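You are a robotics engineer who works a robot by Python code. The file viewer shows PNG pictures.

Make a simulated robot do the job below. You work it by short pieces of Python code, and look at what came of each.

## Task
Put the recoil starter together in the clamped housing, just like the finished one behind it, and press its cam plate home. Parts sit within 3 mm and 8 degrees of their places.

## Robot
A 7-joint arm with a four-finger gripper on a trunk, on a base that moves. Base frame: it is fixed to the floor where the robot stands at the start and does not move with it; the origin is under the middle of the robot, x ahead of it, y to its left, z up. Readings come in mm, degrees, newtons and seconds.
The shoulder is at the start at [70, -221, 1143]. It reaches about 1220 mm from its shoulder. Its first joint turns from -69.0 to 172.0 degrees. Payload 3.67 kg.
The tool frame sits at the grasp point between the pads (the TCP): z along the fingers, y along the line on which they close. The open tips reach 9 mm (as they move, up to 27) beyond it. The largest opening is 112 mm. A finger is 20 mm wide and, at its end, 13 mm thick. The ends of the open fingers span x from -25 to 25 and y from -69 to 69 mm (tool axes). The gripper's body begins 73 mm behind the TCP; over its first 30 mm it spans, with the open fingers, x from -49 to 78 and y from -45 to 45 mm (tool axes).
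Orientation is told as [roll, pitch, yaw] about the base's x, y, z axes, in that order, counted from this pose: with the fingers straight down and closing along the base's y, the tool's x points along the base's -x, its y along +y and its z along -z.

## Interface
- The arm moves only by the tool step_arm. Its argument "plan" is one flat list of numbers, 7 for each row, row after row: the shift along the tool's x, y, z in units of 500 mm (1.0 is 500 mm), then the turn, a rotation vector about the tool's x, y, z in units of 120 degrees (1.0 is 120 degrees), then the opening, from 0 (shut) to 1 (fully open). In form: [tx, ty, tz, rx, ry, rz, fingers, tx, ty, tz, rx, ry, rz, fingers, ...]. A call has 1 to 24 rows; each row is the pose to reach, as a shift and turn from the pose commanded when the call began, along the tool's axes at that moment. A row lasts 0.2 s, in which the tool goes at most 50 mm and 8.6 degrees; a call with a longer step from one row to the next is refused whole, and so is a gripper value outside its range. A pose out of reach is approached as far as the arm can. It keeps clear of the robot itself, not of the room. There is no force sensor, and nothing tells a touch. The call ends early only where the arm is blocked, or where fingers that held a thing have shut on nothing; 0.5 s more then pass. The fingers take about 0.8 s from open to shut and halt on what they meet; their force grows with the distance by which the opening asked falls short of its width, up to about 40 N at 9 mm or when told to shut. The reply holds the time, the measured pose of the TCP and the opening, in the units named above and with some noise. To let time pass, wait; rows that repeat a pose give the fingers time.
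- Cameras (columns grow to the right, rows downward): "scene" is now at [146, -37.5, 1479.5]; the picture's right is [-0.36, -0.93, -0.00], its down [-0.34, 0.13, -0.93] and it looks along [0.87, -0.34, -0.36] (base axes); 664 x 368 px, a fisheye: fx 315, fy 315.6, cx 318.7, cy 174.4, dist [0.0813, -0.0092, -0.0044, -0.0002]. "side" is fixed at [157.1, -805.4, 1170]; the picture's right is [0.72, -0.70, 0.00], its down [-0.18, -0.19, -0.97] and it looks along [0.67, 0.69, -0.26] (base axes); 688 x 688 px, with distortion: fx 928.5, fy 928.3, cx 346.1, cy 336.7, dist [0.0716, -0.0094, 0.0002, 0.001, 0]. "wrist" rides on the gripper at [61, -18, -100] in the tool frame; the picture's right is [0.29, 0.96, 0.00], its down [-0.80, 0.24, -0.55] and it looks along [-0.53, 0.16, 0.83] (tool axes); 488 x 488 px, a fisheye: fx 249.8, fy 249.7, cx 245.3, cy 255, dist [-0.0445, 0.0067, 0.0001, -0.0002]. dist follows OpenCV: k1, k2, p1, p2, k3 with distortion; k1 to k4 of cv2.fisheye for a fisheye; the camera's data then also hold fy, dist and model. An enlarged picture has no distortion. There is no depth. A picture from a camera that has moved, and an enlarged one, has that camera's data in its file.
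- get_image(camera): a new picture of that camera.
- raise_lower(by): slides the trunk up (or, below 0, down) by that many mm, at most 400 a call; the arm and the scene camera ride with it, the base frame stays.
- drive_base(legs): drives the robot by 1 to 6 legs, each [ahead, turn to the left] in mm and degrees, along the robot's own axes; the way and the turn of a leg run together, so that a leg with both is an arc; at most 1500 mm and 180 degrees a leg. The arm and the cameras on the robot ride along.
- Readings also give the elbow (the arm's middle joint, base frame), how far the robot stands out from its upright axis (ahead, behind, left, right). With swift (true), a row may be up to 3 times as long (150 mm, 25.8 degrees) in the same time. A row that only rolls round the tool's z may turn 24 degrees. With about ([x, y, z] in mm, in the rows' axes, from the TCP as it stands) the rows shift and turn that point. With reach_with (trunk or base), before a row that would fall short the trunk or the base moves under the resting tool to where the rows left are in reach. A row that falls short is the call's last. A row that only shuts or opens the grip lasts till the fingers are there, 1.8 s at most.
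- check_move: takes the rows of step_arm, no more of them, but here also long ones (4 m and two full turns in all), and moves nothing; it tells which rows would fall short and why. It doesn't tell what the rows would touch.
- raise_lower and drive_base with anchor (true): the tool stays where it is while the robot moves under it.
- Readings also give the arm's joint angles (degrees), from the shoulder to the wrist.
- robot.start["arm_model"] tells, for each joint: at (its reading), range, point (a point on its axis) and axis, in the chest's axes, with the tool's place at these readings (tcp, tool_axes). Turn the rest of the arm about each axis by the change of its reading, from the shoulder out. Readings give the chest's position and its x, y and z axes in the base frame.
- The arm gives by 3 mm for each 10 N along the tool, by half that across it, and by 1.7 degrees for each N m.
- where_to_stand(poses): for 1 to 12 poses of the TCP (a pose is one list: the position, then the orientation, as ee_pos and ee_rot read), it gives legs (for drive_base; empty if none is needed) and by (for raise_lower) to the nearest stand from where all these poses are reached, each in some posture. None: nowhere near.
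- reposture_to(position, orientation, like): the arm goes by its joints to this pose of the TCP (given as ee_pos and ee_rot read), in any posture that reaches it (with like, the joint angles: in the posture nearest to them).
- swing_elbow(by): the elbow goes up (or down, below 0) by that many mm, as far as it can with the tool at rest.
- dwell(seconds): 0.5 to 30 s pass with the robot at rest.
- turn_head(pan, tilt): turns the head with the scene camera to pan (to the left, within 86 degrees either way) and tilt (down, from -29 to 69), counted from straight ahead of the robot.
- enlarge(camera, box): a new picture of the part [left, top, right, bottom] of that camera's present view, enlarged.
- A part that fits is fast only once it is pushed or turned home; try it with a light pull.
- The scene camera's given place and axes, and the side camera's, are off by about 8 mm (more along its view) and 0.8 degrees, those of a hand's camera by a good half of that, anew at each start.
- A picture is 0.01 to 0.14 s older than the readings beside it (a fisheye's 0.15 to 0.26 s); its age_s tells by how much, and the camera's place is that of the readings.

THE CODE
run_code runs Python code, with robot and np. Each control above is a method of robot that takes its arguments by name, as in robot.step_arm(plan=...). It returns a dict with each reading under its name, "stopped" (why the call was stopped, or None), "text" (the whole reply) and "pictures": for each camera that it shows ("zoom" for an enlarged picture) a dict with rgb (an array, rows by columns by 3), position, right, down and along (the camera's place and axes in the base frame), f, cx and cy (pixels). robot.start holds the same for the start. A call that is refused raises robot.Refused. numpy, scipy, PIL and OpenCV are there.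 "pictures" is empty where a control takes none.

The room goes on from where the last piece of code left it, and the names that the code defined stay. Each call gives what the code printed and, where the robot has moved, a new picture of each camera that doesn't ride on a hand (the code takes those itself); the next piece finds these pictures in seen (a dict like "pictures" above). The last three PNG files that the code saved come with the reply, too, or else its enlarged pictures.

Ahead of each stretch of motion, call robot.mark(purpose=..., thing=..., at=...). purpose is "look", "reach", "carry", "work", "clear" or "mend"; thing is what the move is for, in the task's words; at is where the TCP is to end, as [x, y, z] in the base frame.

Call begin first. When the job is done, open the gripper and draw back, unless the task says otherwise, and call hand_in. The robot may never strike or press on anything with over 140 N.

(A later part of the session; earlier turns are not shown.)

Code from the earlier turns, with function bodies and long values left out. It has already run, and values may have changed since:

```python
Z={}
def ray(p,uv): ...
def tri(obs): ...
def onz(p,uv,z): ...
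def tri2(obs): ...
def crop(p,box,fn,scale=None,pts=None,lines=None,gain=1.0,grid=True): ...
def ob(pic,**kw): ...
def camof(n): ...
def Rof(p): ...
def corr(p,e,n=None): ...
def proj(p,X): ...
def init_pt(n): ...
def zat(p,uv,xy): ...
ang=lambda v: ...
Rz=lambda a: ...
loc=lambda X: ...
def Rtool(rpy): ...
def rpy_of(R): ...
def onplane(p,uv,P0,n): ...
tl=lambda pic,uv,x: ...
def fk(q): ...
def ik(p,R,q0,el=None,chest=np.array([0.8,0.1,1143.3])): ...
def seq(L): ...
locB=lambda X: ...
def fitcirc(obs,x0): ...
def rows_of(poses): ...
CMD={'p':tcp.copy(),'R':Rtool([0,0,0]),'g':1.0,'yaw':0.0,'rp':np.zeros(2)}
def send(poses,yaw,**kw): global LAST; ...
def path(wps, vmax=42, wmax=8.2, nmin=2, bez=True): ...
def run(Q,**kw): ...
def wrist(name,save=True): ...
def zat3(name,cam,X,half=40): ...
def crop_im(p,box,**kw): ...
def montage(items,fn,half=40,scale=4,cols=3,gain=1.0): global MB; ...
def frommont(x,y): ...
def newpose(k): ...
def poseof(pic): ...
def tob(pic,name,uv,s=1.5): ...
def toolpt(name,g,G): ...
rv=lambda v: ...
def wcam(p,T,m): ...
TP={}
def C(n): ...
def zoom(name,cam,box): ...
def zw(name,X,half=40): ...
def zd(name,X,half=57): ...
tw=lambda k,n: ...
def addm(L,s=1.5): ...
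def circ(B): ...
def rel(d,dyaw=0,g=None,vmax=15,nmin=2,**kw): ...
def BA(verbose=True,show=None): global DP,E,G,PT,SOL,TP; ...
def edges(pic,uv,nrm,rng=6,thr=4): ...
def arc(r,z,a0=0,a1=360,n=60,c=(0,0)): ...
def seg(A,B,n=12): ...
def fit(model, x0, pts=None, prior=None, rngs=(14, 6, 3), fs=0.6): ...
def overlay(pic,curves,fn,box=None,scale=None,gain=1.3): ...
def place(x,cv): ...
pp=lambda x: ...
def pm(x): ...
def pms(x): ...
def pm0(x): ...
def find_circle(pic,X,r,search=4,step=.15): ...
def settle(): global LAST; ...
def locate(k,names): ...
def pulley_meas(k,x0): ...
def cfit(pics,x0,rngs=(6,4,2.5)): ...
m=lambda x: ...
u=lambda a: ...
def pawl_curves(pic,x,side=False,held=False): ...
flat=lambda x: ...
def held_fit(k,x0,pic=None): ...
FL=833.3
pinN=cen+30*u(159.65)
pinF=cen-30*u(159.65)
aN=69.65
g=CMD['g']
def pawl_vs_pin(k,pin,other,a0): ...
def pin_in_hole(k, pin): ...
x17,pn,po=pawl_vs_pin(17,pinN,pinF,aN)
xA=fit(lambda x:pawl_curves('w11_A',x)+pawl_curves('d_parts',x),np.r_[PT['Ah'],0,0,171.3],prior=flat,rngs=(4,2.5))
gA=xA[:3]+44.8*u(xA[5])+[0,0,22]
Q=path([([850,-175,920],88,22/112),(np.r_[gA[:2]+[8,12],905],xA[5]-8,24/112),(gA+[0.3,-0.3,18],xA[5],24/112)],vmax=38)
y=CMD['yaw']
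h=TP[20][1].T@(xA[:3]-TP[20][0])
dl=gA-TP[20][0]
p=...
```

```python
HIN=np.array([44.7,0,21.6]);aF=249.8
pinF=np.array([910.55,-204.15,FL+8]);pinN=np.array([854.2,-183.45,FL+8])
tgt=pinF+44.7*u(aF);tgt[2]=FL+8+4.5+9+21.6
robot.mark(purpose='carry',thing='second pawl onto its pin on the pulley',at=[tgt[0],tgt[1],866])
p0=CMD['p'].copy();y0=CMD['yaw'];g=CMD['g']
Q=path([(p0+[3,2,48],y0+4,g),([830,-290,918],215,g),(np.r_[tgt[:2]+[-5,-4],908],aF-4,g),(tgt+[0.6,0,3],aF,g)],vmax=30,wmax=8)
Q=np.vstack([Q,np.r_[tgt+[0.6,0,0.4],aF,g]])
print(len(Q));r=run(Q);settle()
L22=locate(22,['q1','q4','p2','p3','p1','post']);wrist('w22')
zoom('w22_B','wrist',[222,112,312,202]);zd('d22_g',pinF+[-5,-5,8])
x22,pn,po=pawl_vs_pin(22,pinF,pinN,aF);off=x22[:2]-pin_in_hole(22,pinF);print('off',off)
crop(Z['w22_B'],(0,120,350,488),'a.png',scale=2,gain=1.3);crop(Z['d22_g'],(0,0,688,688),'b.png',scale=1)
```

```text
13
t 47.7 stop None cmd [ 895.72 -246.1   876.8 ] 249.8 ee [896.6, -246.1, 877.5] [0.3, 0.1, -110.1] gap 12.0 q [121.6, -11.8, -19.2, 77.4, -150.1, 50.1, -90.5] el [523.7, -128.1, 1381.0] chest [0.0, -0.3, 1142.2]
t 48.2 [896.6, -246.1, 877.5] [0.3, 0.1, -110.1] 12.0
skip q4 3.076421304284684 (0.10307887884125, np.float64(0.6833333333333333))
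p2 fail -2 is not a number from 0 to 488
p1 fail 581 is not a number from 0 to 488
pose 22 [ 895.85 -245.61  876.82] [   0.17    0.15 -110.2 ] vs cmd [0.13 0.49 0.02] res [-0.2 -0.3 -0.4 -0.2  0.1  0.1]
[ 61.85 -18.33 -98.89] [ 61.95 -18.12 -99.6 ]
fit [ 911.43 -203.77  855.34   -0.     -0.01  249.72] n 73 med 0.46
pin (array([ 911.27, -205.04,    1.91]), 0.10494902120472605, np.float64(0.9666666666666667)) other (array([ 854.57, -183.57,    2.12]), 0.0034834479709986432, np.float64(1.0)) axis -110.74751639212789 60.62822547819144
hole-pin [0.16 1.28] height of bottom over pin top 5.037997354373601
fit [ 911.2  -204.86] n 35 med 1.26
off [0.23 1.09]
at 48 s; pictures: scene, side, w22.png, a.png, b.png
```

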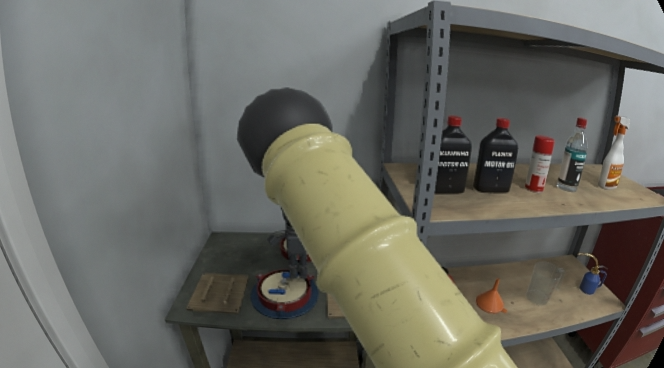

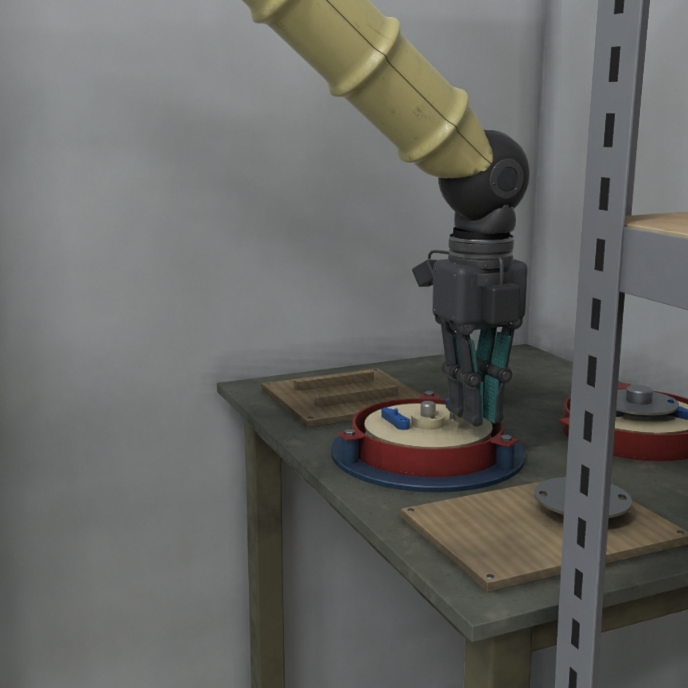

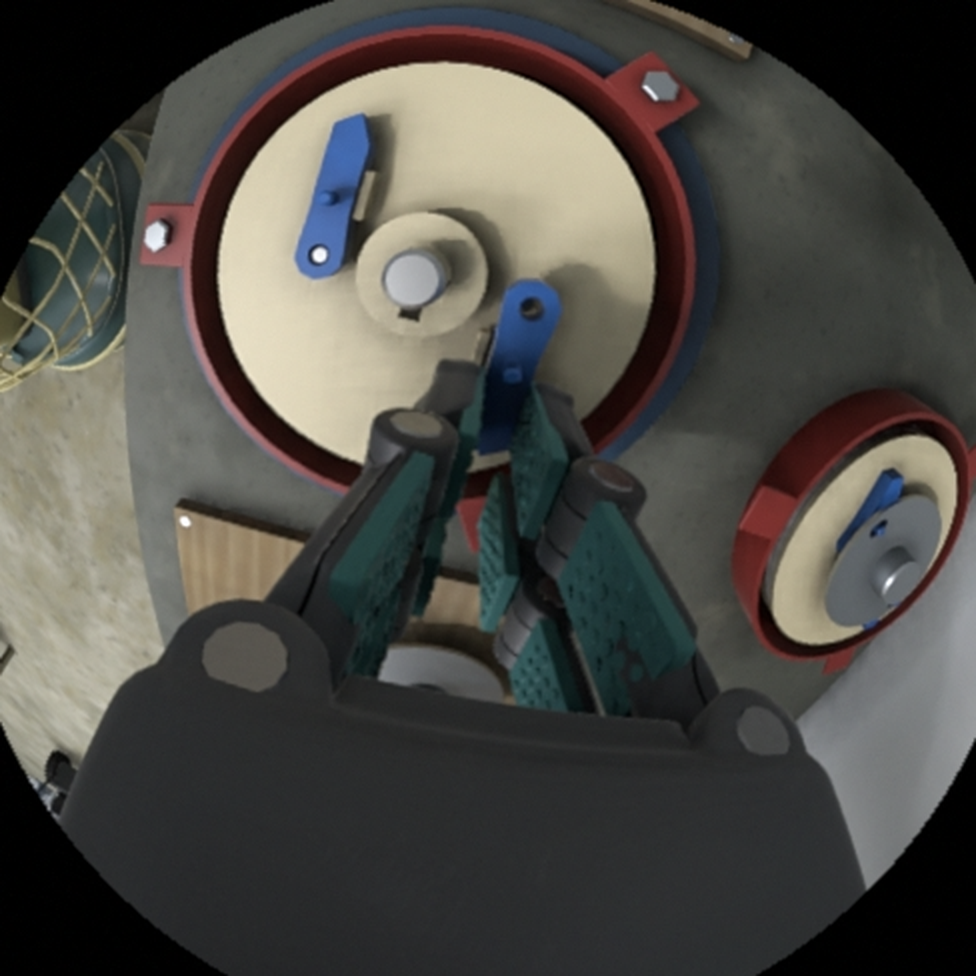

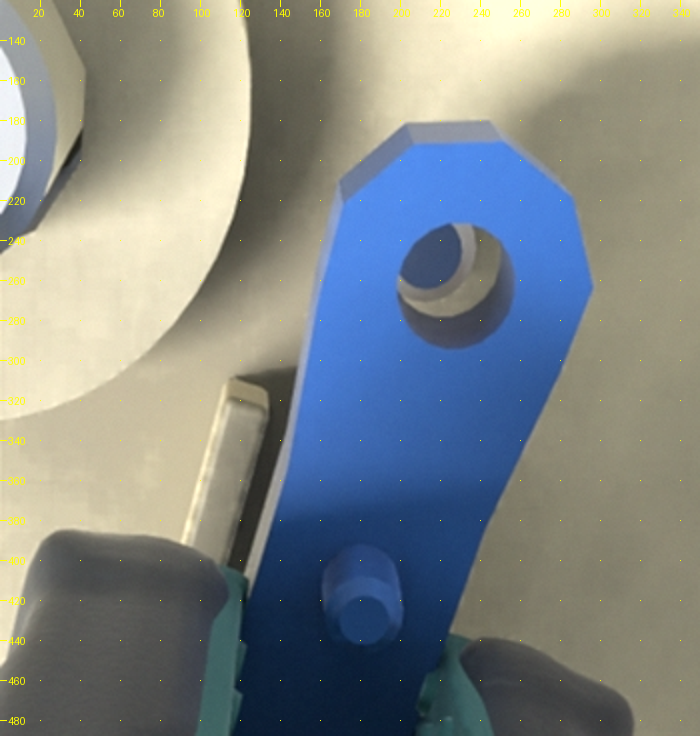

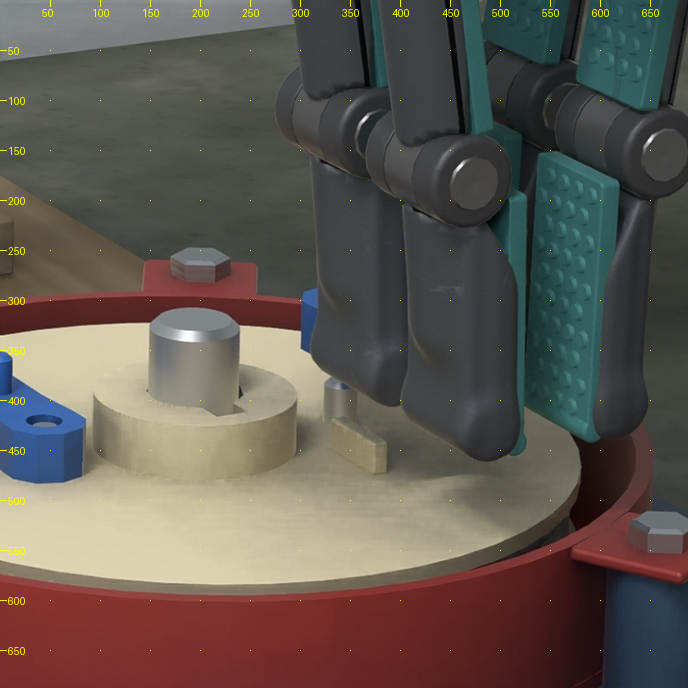

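```python
pn=onz(C('w22_B'),(212.7,245.6),pinF[2])[:2];print(pn,np.linalg.norm(pn-po),ang(pn-po)-90);off=x22[:2]-pn;print(off)
p=CMD['p']-np.r_[off*[.45,.7],0];y=CMD['yaw']
r=run(np.array([np.r_[p+[0,0,dz],y,g] for dz in (-2.4,-4.4)]));settle()
L23=locate(23,['q1','p3','post']);zoom('w23_B','wrist',[222,112,312,202])
x23,_,po2=pawl_vs_pin(23,pinF,pinN,aF);print('off',x23[:2]-(pn+po2-po))
crop(Z['w23_B'],(100,120,350,460),'a.png',scale=2,gain=1.3)
```

```text
[ 910.78 -204.19] 59.86842577375245 -110.1509580545644
[0.65 0.42]
t 48.8 stop None cmd [ 895.42 -246.4   872.4 ] 249.8 ee [894.6, -247.3, 871.0] [0.3, 0.1, -110.1] gap 12.0 q [121.3, -11.7, -19.2, 77.5, -150.0, 49.8, -90.6] el [525.8, -126.3, 1379.7] chest [0.3, -0.3, 1142.2]
t 49.3 [894.6, -247.1, 871.0] [0.3, 0.1, -110.1] 12.0
pose 23 [ 895.27 -246.63  872.13] [   0.15    0.16 -110.2 ] vs cmd [-0.16 -0.24 -0.27] res [-0.2  0.  -0.  -0.2  0.1  0. ]
fit [ 910.85 -204.78  850.67   -0.     -0.01  249.7 ] n 73 med 0.48
pin (array([ 911.09, -204.98,    2.03]), 0.1084489586331907, np.float64(1.0)) other (array([ 854.54, -183.53,    2.11]), 0.0047109713067994274, np.float64(1.0)) axis -110.7718860248142 60.481430498376135
hole-pin [-0.24  0.2 ] height of bottom over pin top 0.36694168211806755
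off [ 0.11 -0.62]
at 49 s; pictures: scene, side, a.png
```

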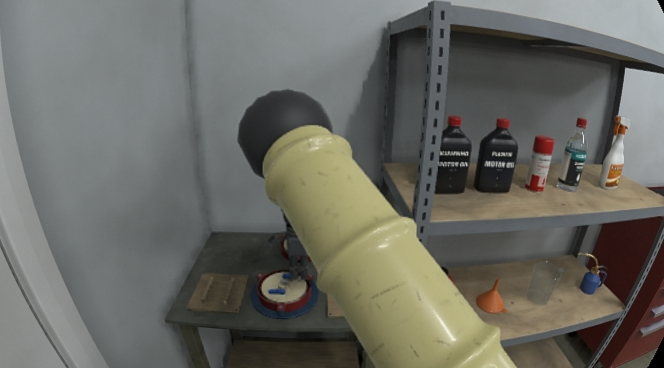

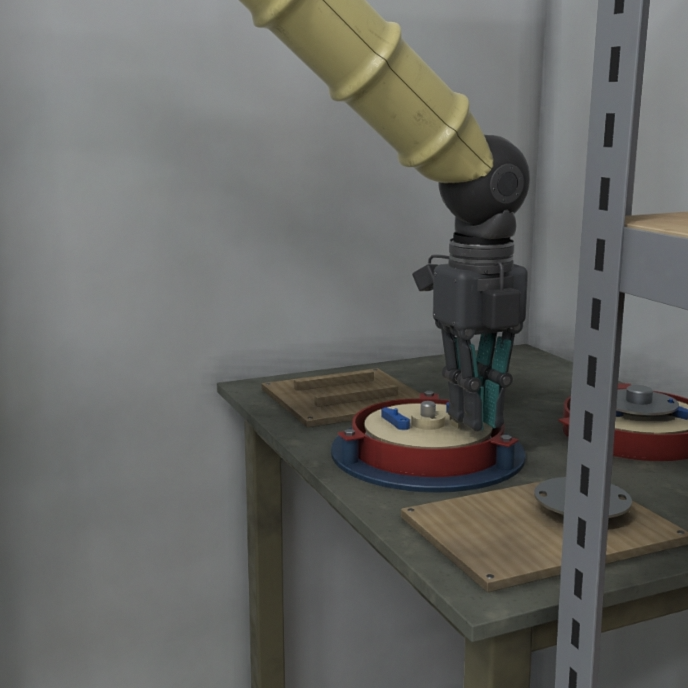

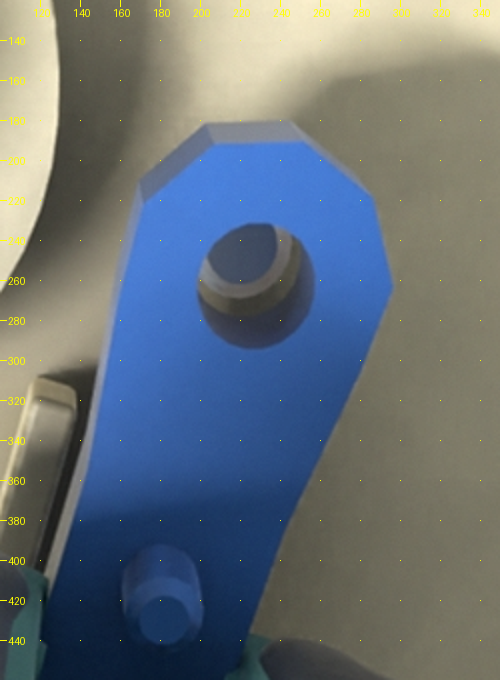

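```python
p=CMD['p']+[0.1,0.3,0]
r=run(np.array([np.r_[p+[0,0,dz],y,g] for dz in (-1.1,-2.6,-4.4,-5.9)]));settle()
L24=locate(24,['q1','p3','post']);zoom('w24_B','wrist',[222,112,312,202]);zd('d24_g',pinF+[-5,-5,8])
x24,pn,po=pawl_vs_pin(24,pinF,pinN,aF)
zw('w24_N',pinN+18*u(70),55)
xN=fit(lambda x:pawl_curves('w24_N',x)+pawl_curves('d19_p',x),np.r_[po,FL+9,0,0,69.7],prior=flat,rngs=(5,2.5))
crop(Z['w24_B'],(0,120,350,488),'a.png',scale=2,gain=1.3);crop(Z['d24_g'],(0,0,688,688),'b.png',scale=1)
zoom('w24_model','wrist',[405,220,480,325]);crop(Z['w24_model'],(0,0,488,488),'c.png',scale=2,gain=1.3)
```

```text
t 50.4 stop None cmd [ 895.52 -246.1   866.5 ] 249.8 ee [895.7, -245.9, 865.6] [0.3, 0.1, -110.1] gap 12.0 q [120.8, -11.8, -19.2, 77.3, -149.8, 49.4, -90.6] el [529.0, -127.2, 1375.2] chest [0.2, -0.2, 1142.2]
t 50.9 [895.7, -245.9, 865.8] [0.3, 0.1, -110.1] 12.0
pose 24 [ 895.35 -246.16  866.23] [   0.11    0.18 -110.21] vs cmd [-0.18 -0.06 -0.27] res [-0.2 -0.2 -0.2 -0.2  0.1  0.2]
fit [ 910.93 -204.3   844.78   -0.     -0.01  249.6 ] n 74 med 0.47
pin (array([ 910.83, -204.18,    2.12]), 0.0017786404624322572, np.float64(1.0)) other (array([ 854.59, -183.58,    2.12]), 0.003232374849408526, np.float64(1.0)) axis -110.12056123545037 59.89088896780072
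hole-pin [ 0.11 -0.12] height of bottom over pin top -5.523848476803664
fit [ 854.34 -183.39  842.08   -0.      0.     69.5 ] n 213 med 0.23
at 51 s; pictures: scene, side, a.png, b.png, c.png
```

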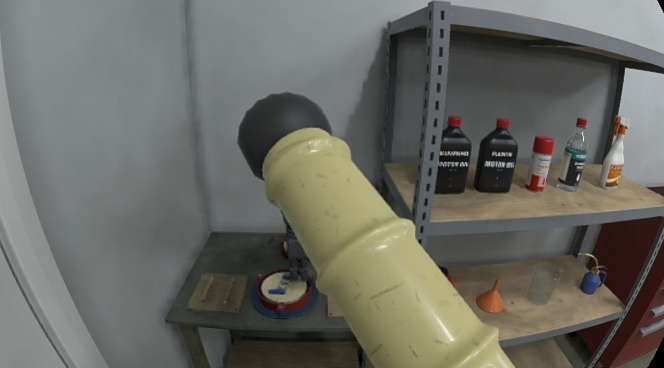

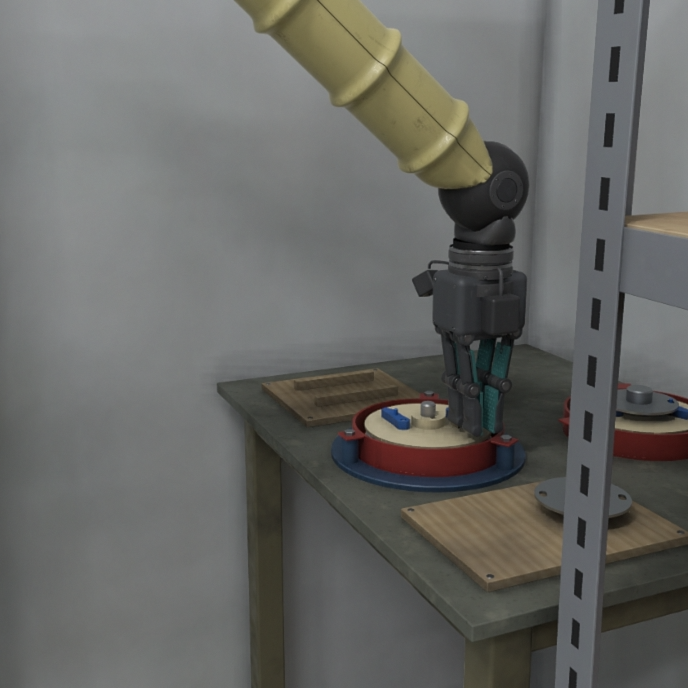

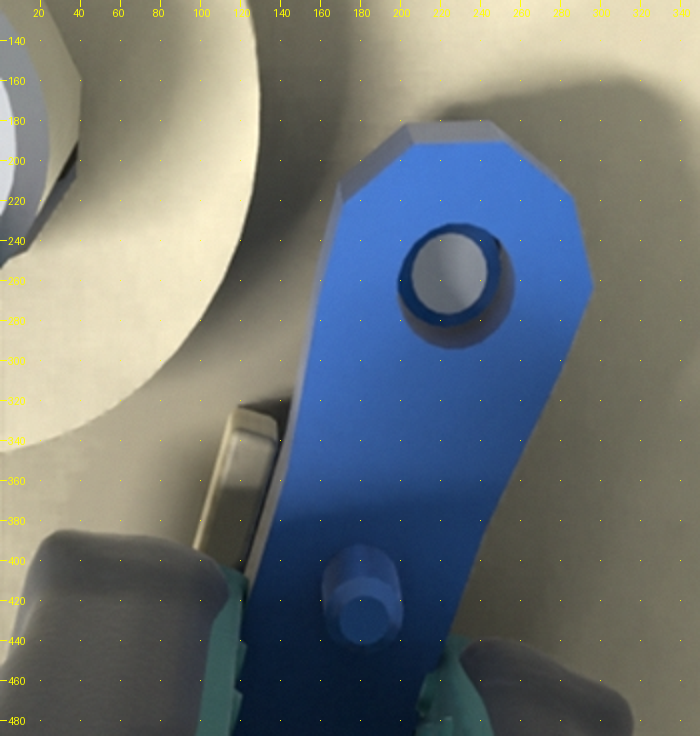

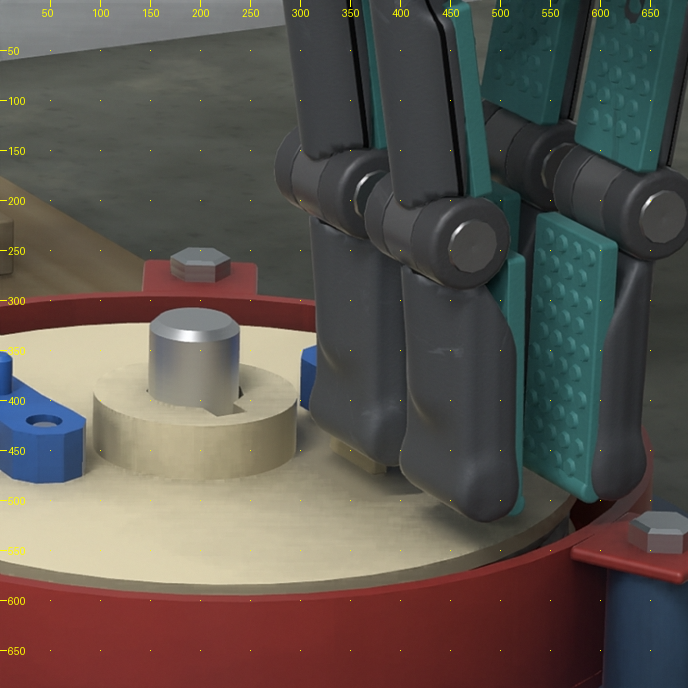

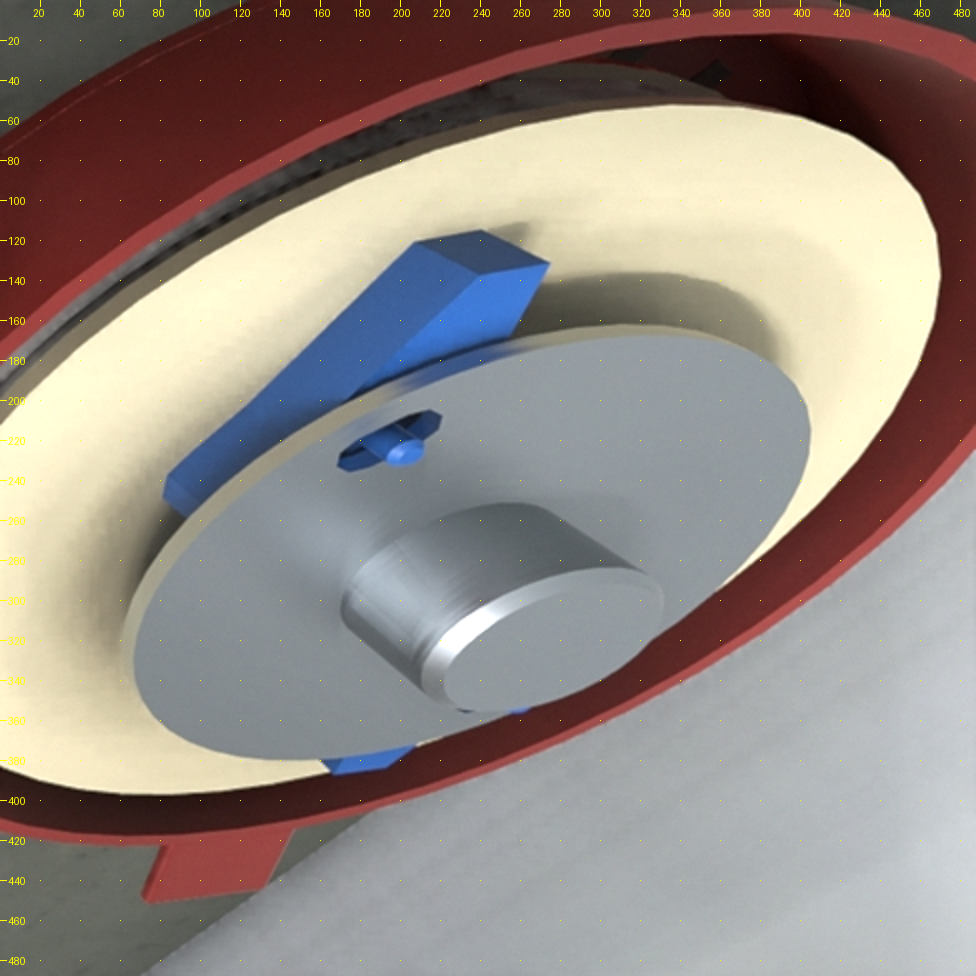

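```python
robot.mark(purpose='clear',thing='second pawl',at=list(CMD['p']+[0,0,26]))
p=CMD['p'].copy();y=CMD['yaw']
r=run(np.array([np.r_[p,y,17/112]]+[np.r_[p+[0,0,dz],y,17/112] for dz in (3,13,26)]))
xpl,c=cfit([('s_parts',-100,60),('w_parts',270,400),('d_plate',60,130),('d_plate',-60,-10),('w5',200,330)],[854.3,-399.6,825.5,42])
sa=ang(PT['sl1']-PT['sl2']);print(sa,PT['ck'])
gC=xpl[:3]+[0,0,27.1+0.8]
robot.mark(purpose='reach',thing='cam plate',at=list(gC))
Q=path([([886,-280,918],228,26/112),(np.r_[gC[:2]+[2,8],915],sa+10,42/112),(gC+[0.3,0,24],sa,42/112)],vmax=38)
print(len(Q));r=run(Q);settle()
L25=locate(25,['q1','q2','q4','q3','post']);wrist('w25')
zd('d25_p',PT['post']+[0,0,-18]);zw('w25_C',xpl[:3],85)
crop(Z['d25_p'],(0,0,688,688),'a.png',scale=1,grid=False);crop(Z['w25_C'],(0,0,488,488),'b.png',scale=2,gain=1.3)
```

```text
t 52.6 stop None cmd [ 895.52 -246.1   892.5 ] 249.8 ee [895.9, -246.9, 891.7] [0.3, 0.1, -110.1] gap 17.2 q [122.6, -12.1, -19.6, 77.6, -149.9, 51.1, -90.6] el [517.2, -122.7, 1388.2] chest [0.1, -0.1, 1142.2]
fit [ 853.94 -399.46  825.49   42.04] n 250 med 0.24
129.99893799781722 [ 854.06 -399.81  839.63]
17
t 56.5 stop None cmd [ 854.24 -399.46  877.39] 130.0 ee [854.6, -399.2, 877.2] [0.1, -0.2, 130.1] gap 42.3 q [114.6, -14.7, -43.5, 81.4, -124.6, 58.8, 3.1] el [544.1, -116.2, 1327.9] chest [0.1, -0.3, 1142.2]
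t 57.0 [854.7, -399.0, 877.4] [0.0, -0.2, 130.4] 42.3
skip q2 3.1108031251096238 (0.11219738349161856, np.float64(0.6833333333333333))
pose 25 [ 854.61 -398.98  875.97] [ -0.1   -0.21 130.31] vs cmd [ 0.37  0.48 -1.42] res [-0.2 -0.2  0.3  0.  -0.1 -0.1 -0.1  0.2]
[ 62.7  -18.83 -97.92] [ 62.84 -19.92 -97.71]
at 57 s; pictures: scene, side, w25.png, a.png, b.png
```

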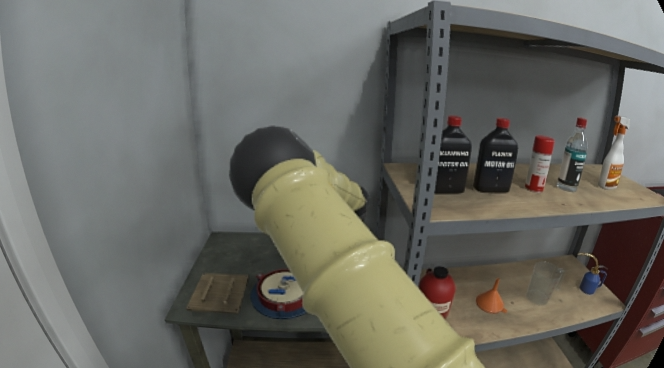

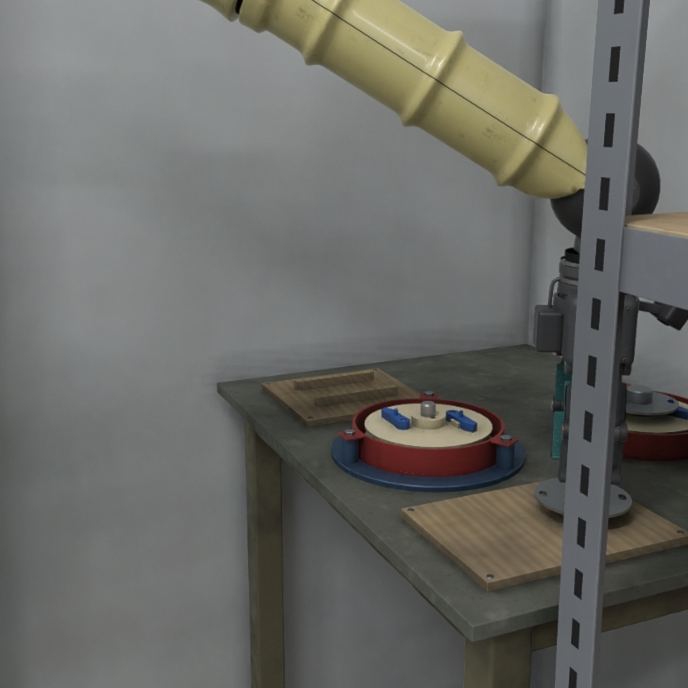

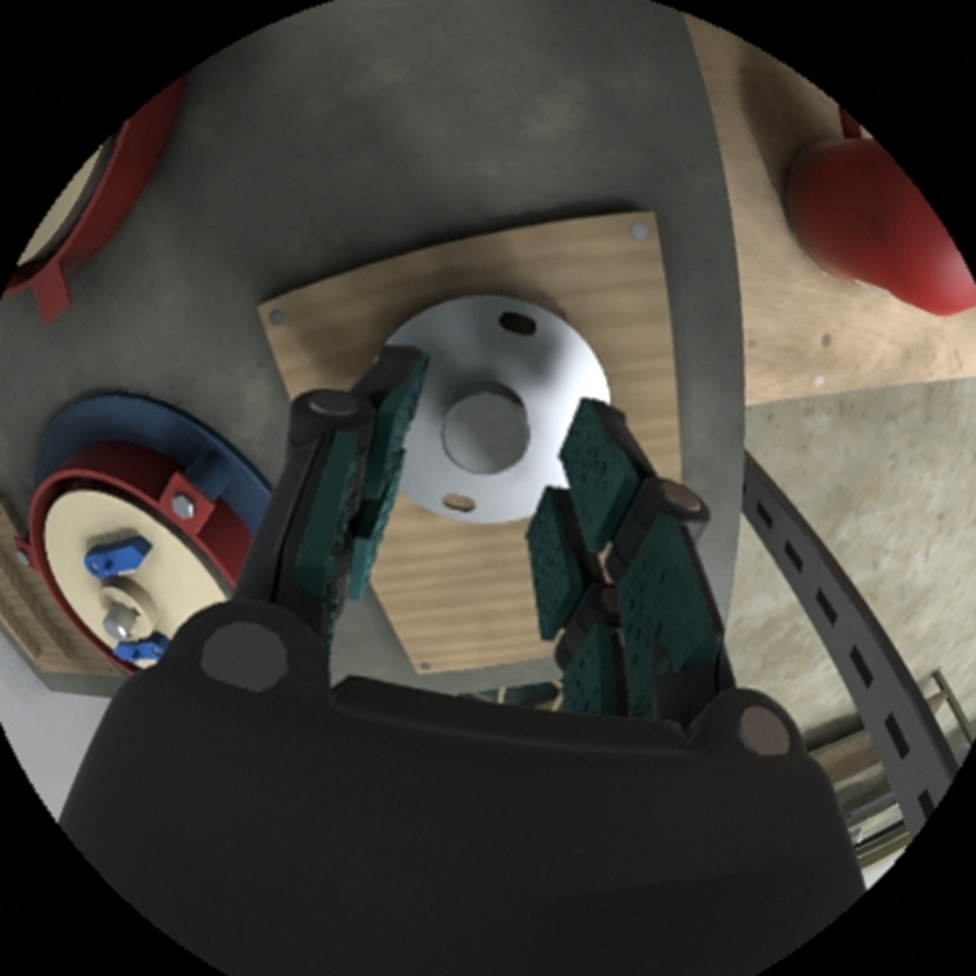

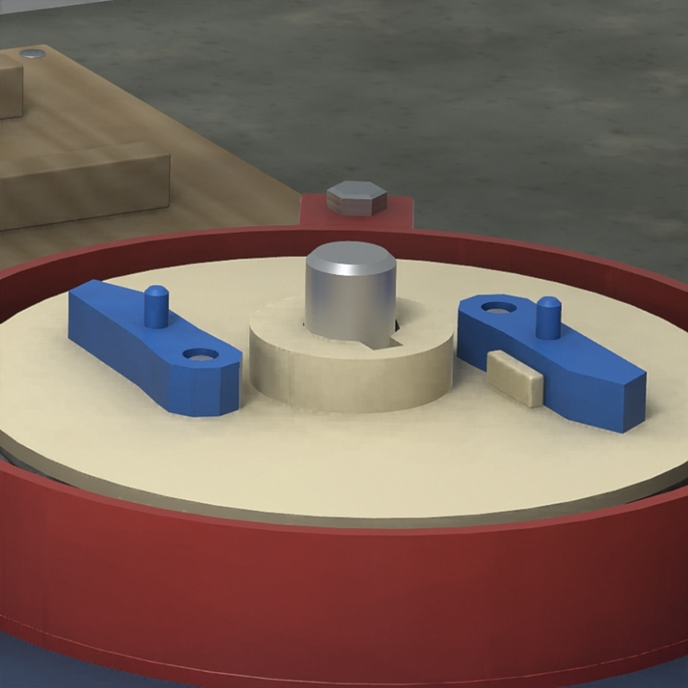

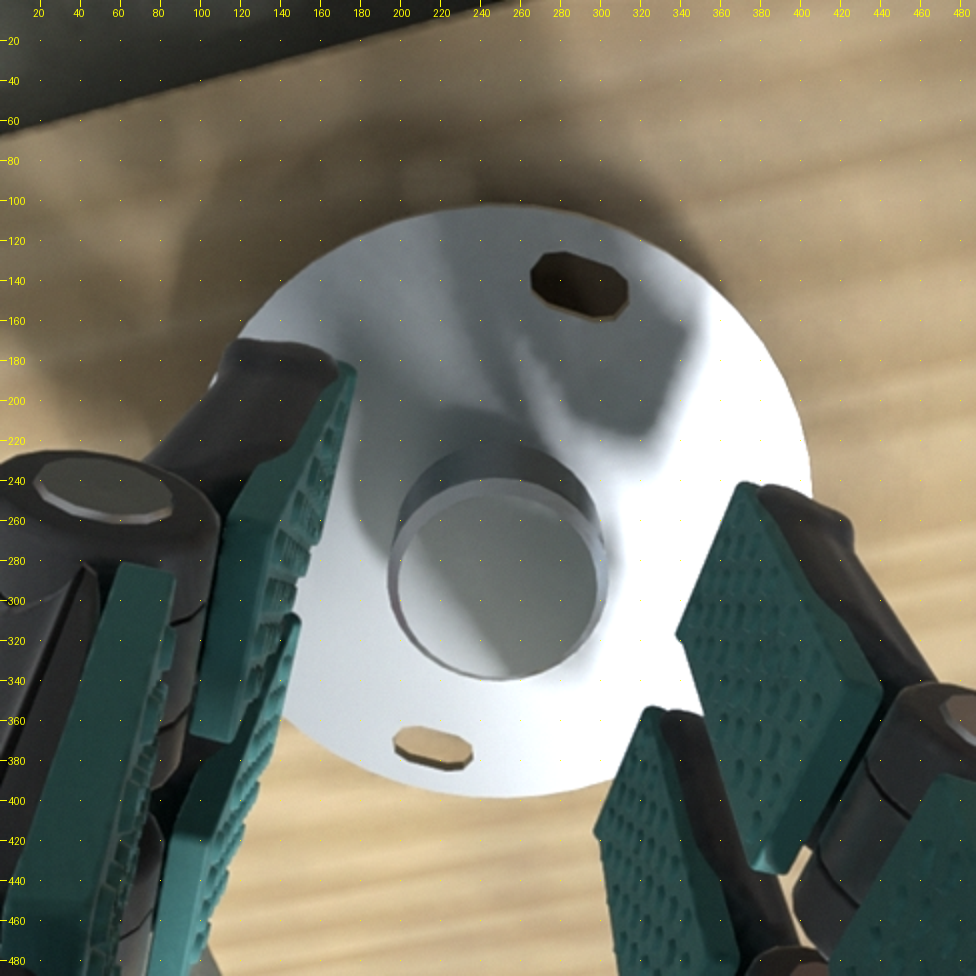

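```python
zw('w25_s2',PT['sl2'],25);zw('w25_s1',PT['sl1'],25);zw('w25_P',pinF+[-5,-15,0],35)
xF=fit(lambda x:pawl_curves('w25_P',x)+pawl_curves('d25_p',x),np.r_[910.8,-204.2,FL+9,0,0,249.7],prior=flat,rngs=(5,2.5))
xN2=fit(lambda x:pawl_curves('d25_p',x),xN,prior=lambda x:np.r_[flat(x),100*(x[2]-xN[2])],rngs=(5,2.5))
pgN=place(xN2,[17,0,7.4]);pgF=place(xF,[17,0,7.4]);print(pgN,pgF,ang(pgN-pgF),np.linalg.norm(pgN-pgF),(pgN+pgF)/2,PT['post'])
crop(Z['w25_s2'],(120,150,380,380),'a.png',scale=3,gain=1.6);crop(Z['w25_s1'],(120,150,380,340),'b.png',scale=3,gain=1.0)
```

```text
fit [ 910.96 -204.47  842.11    0.     -0.    249.64] n 208 med 0.25
fit [ 854.39 -183.29  842.08    0.     -0.     69.67] n 111 med 0.17
[ 860.29 -167.34  849.48] [ 905.04 -220.41  849.51] 130.14270549488663 69.41625746886294 [ 882.67 -193.88  849.49] [ 882.39 -193.65  856.58]
at 57 s; pictures: a.png, b.png
```

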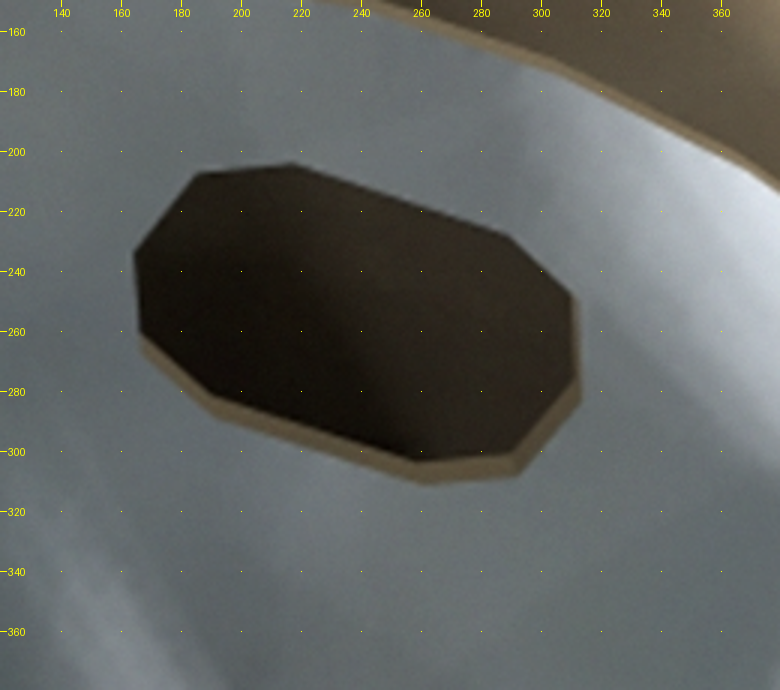

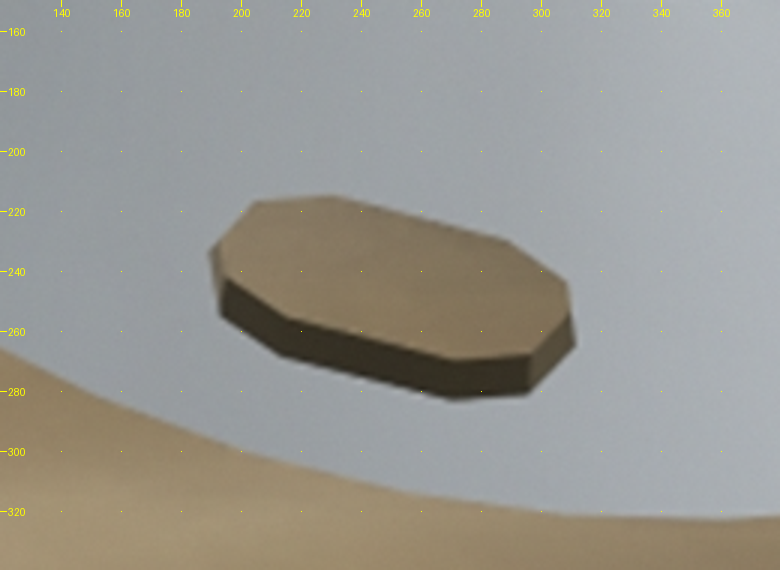

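```python
zc=xpl[2]
S2=np.array([onz(C('w25_s2'),(np.array(q)+.5)/3-.5+[120,150],zc) for q in [(196,174),(294,163),(509,235),(578,298),(582,399),(518,476),(423,486),(214,416),(140,348),(133,253)]])
S1=np.array([onz(C('w25_s1'),(np.array(q)+.5)/3-.5+[120,150],zc) for q in [(253,202),(334,195),(507,240),(570,283),(577,346),(529,394),(450,401),(282,356),(219,314),(207,250)]])
cen=(S1.mean(0)+S2.mean(0))/2;sa=ang(S1.mean(0)-S2.mean(0));print(cen,sa)
SL1=(S1-cen)@Rz(-sa).T;SL2=(S2-cen)@Rz(-sa).T;print(SL1[:,:2].T,SL2[:,:2].T)
gC=cen+[0,0,27.1+0.9]
dl=gC-TP[25][0];p=CMD['p'].copy();y=CMD['yaw'];print(dl)
dl[:2]*=.6;dl[2]-=.3
r=run(np.array([np.r_[p+dl*[min(1,2*f),min(1,2*f),f],y,35/112] for f in (.18,.5,.82,1)]));settle()
L26=locate(26,['q4','q3','post']);dl=gC-TP[26][0];print(dl)
if np.abs(dl).max()<2:
    p=CMD['p']+dl*[.6,.6,.7]
    r=run(np.array([np.r_[p,y,30/112],np.r_[p,y,12/112]]))
    L27=locate(27,['q4','q3','post']);zoom('w27_C','wrist',[160,135,330,305])
```

```text
[ 853.73 -399.52  825.49] 130.07215376546662
[[32.13 31.09 31.14 32.16 34.51 36.85 37.89 37.76 36.74 34.39]
 [-5.41 -2.92  3.02  5.49  6.4   5.37  2.89 -3.   -5.43 -6.42]] [[-36.84 -37.84 -37.79 -36.83 -34.43 -32.04 -31.05 -31.14 -32.24 -34.48]
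 [ -5.34  -2.95   3.07   5.36   6.34   5.36   2.98  -3.02  -5.45  -6.35]]
[ -0.88  -0.54 -22.48]
t 58.2 stop None cmd [ 853.72 -399.79  854.61] 130.0 ee [853.5, -399.0, 854.0] [0.0, -0.2, 129.8] gap 35.1 q [113.1, -14.4, -43.2, 81.3, -123.7, 57.5, 3.1] el [549.6, -117.0, 1317.0] chest [0.1, -0.2, 1142.2]
t 58.7 [853.7, -399.4, 854.2] [0.0, -0.2, 129.8] 35.1
pose 26 [ 854.07 -399.71  853.98] [ -0.06  -0.24 129.82] vs cmd [ 0.36  0.08 -0.63] res [ 0.  -0.2 -0.1  0.   0.1  0.2]
[-0.34  0.19 -0.48]
t 59.7 stop None cmd [ 853.51 -399.67  854.27] 130.0 ee [853.2, -400.3, 852.9] [0.0, -0.2, 129.8] gap 25.5 q [113.1, -14.4, -43.2, 81.2, -123.7, 57.6, 3.1] el [550.8, -118.0, 1317.9] chest [0.2, -0.2, 1142.1]
pose 27 [ 853.61 -399.88  853.59] [ -0.12  -0.29 129.81] vs cmd [ 0.1  -0.21 -0.68] res [-0.   0.  -0.  -0.  -0.1  0.1]
at 60 s; pictures: scene, side, 333_zoom.png, 334_zoom.png, 335_zoom.png
```

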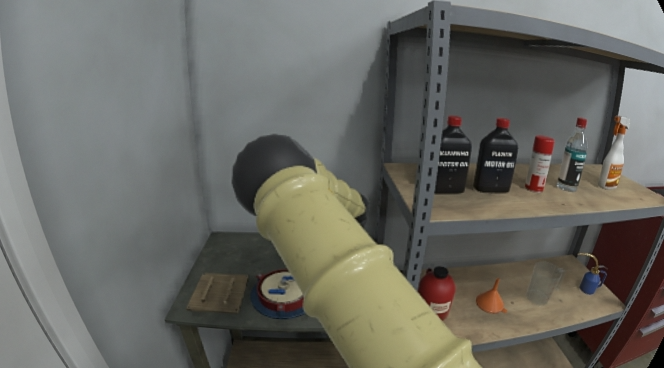

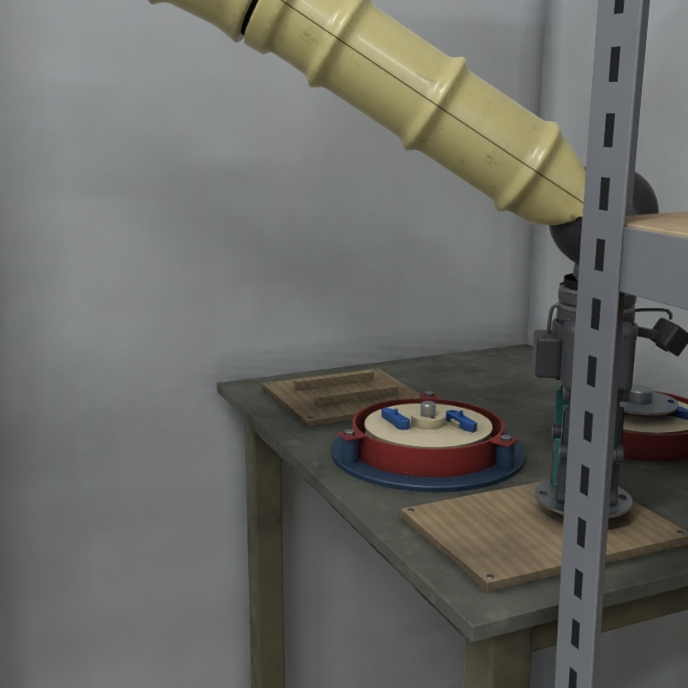

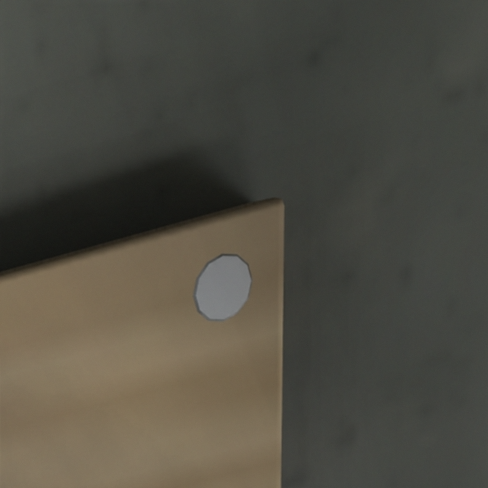

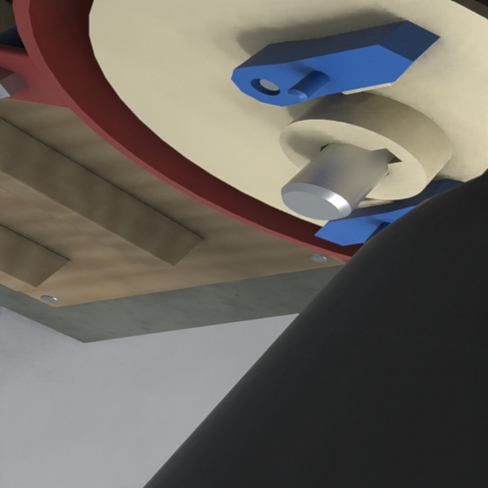

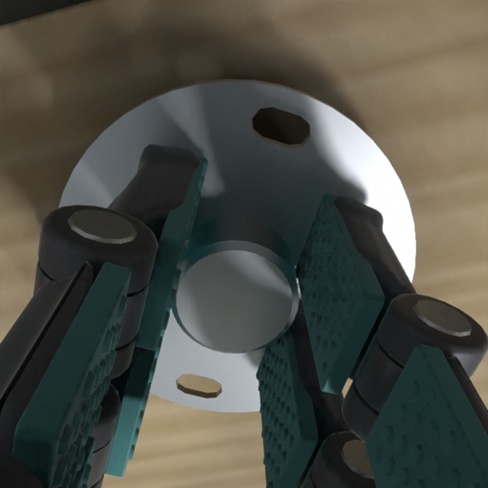

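```python
post=PT['post']
robot.mark(purpose='carry',thing='cam plate onto the post, slots over the pawl pegs',at=[post[0],post[1],874])
p0=CMD['p'].copy();y=CMD['yaw'];g=CMD['g']
tgt=np.r_[post[:2]+[0.3,-0.2],893.0]
Q0=np.array([np.r_[p0+[0,0,dz],y,g] for dz in (3,10,21)])
sv=dict(CMD);CMD['p']=Q0[-1,:3]
Q=path([(p0+[0,2,62],y,g),(np.r_[tgt[:2]+[-1,-6],920],y+.2,g),(tgt+[0,0,3],y+.2,g)],vmax=34);CMD.update(sv)
Q=np.vstack([Q0,Q,np.r_[tgt,y+.2,g]]);print(Q[:,:3].round(0).tolist())
r=run(Q);settle()
L28=locate(28,['q1','q2','q4','q3','p3','p2']);wrist('w28')
def plate_meas(k,x0,show=True):
    zoom('w%d_C'%k,'wrist',[160,135,330,305]);zd('d%d_C'%k,np.r_[post[:2],852])
    w='w%d_C'%k;d='d%d_C'%k
    def mw(x):
        o=[(w,*place(x,arc(42.03,0,-12,25,15))),(w,*place(x,arc(42.03,0,105,135,15))),(w,*place(x,arc(42.03,0,235,255,10)))]
        for S in (SL1,SL2): o+=[(w,*place(x,seg(S[i],S[(i+1)%10],4))) for i in range(10)]
        return o
    def ms(x): return [(d,*place(x,arc(42.03,0,-35,5,20))),(d,*place(x,arc(42.03,0,175,225,20))),(d,*place(x,arc(42.03,-2.5,10,170,50)))]
    a=fit(mw,x0,prior=lambda x:np.r_[x[3:5],(x[2]-x0[2])*3],rngs=(6,3,2),fs=1)
    b=fit(ms,a,prior=lambda x:np.r_[x[5]-a[5],x[3:5],10*((x[0]-a[0])*.77+(x[1]-a[1])*.64)],rngs=(8,5,3),fs=1)
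    print('plate vs post: wrist',a[:3]-post,'side',b[:3]-post,'in hand',TP[k][1].T@(a[:3]-TP[k][0]))
    if show: overlay(w,mw(a),'a.png',scale=2);overlay(d,ms(b),'b.png',box=(40,180,660,520),scale=2)
    return a,b
CIN=np.array([0,0,28.1])
a,b=plate_meas(28,np.r_[TP[28][0]+TP[28][1]@CIN,0,0,130.3])
```

```text
[[854.0, -400.0, 857.0], [854.0, -400.0, 864.0], [854.0, -400.0, 875.0], [854.0, -397.0, 887.0], [857.0, -376.0, 905.0], [861.0, -346.0, 914.0], [865.0, -315.0, 918.0], [870.0, -284.0, 918.0], [874.0, -253.0, 917.0], [879.0, -222.0, 913.0], [882.0, -199.0, 904.0], [883.0, -194.0, 896.0], [883.0, -194.0, 893.0]]
t 62.7 stop None cmd [ 882.69 -193.85  893.  ] 130.2 ee [882.4, -193.0, 892.5] [0.0, -0.2, 130.3] gap 25.5 q [123.1, -18.2, -21.2, 80.0, -144.0, 51.9, 28.6] el [506.8, -72.2, 1385.7] chest [-0.6, -0.9, 1143.4]
t 63.2 [882.2, -193.0, 892.6] [0.0, -0.2, 130.3] 25.5
q3 fail too many indices for array: array is 1-dimensional, but 2 were indexed
skip p2 2.6734188284415157 (0.1668800648854054, np.float64(0.35))
pose 28 [ 882.26 -193.83  891.67] [ -0.13  -0.07 130.21] vs cmd [-0.43  0.02 -1.33] res [-0.  -0.3 -0.   0.   0.4  0.3  0.  -0. ]
[ 63.31 -18.   -98.22] [ 62.65 -18.29 -97.6 ]
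fit [ 882.4  -193.86  863.16   -0.25    0.48  130.14] n 116 med 0.18
fit [ 882.31 -193.76  863.44   -0.04   -0.26  130.14] n 90 med 0.06
plate vs post: wrist [ 0.01 -0.21  6.59] side [-0.08 -0.11  6.86] in hand [ 0.14 -0.02 28.51]
at 63 s; pictures: scene, side, w28.png, a.png, b.png
```

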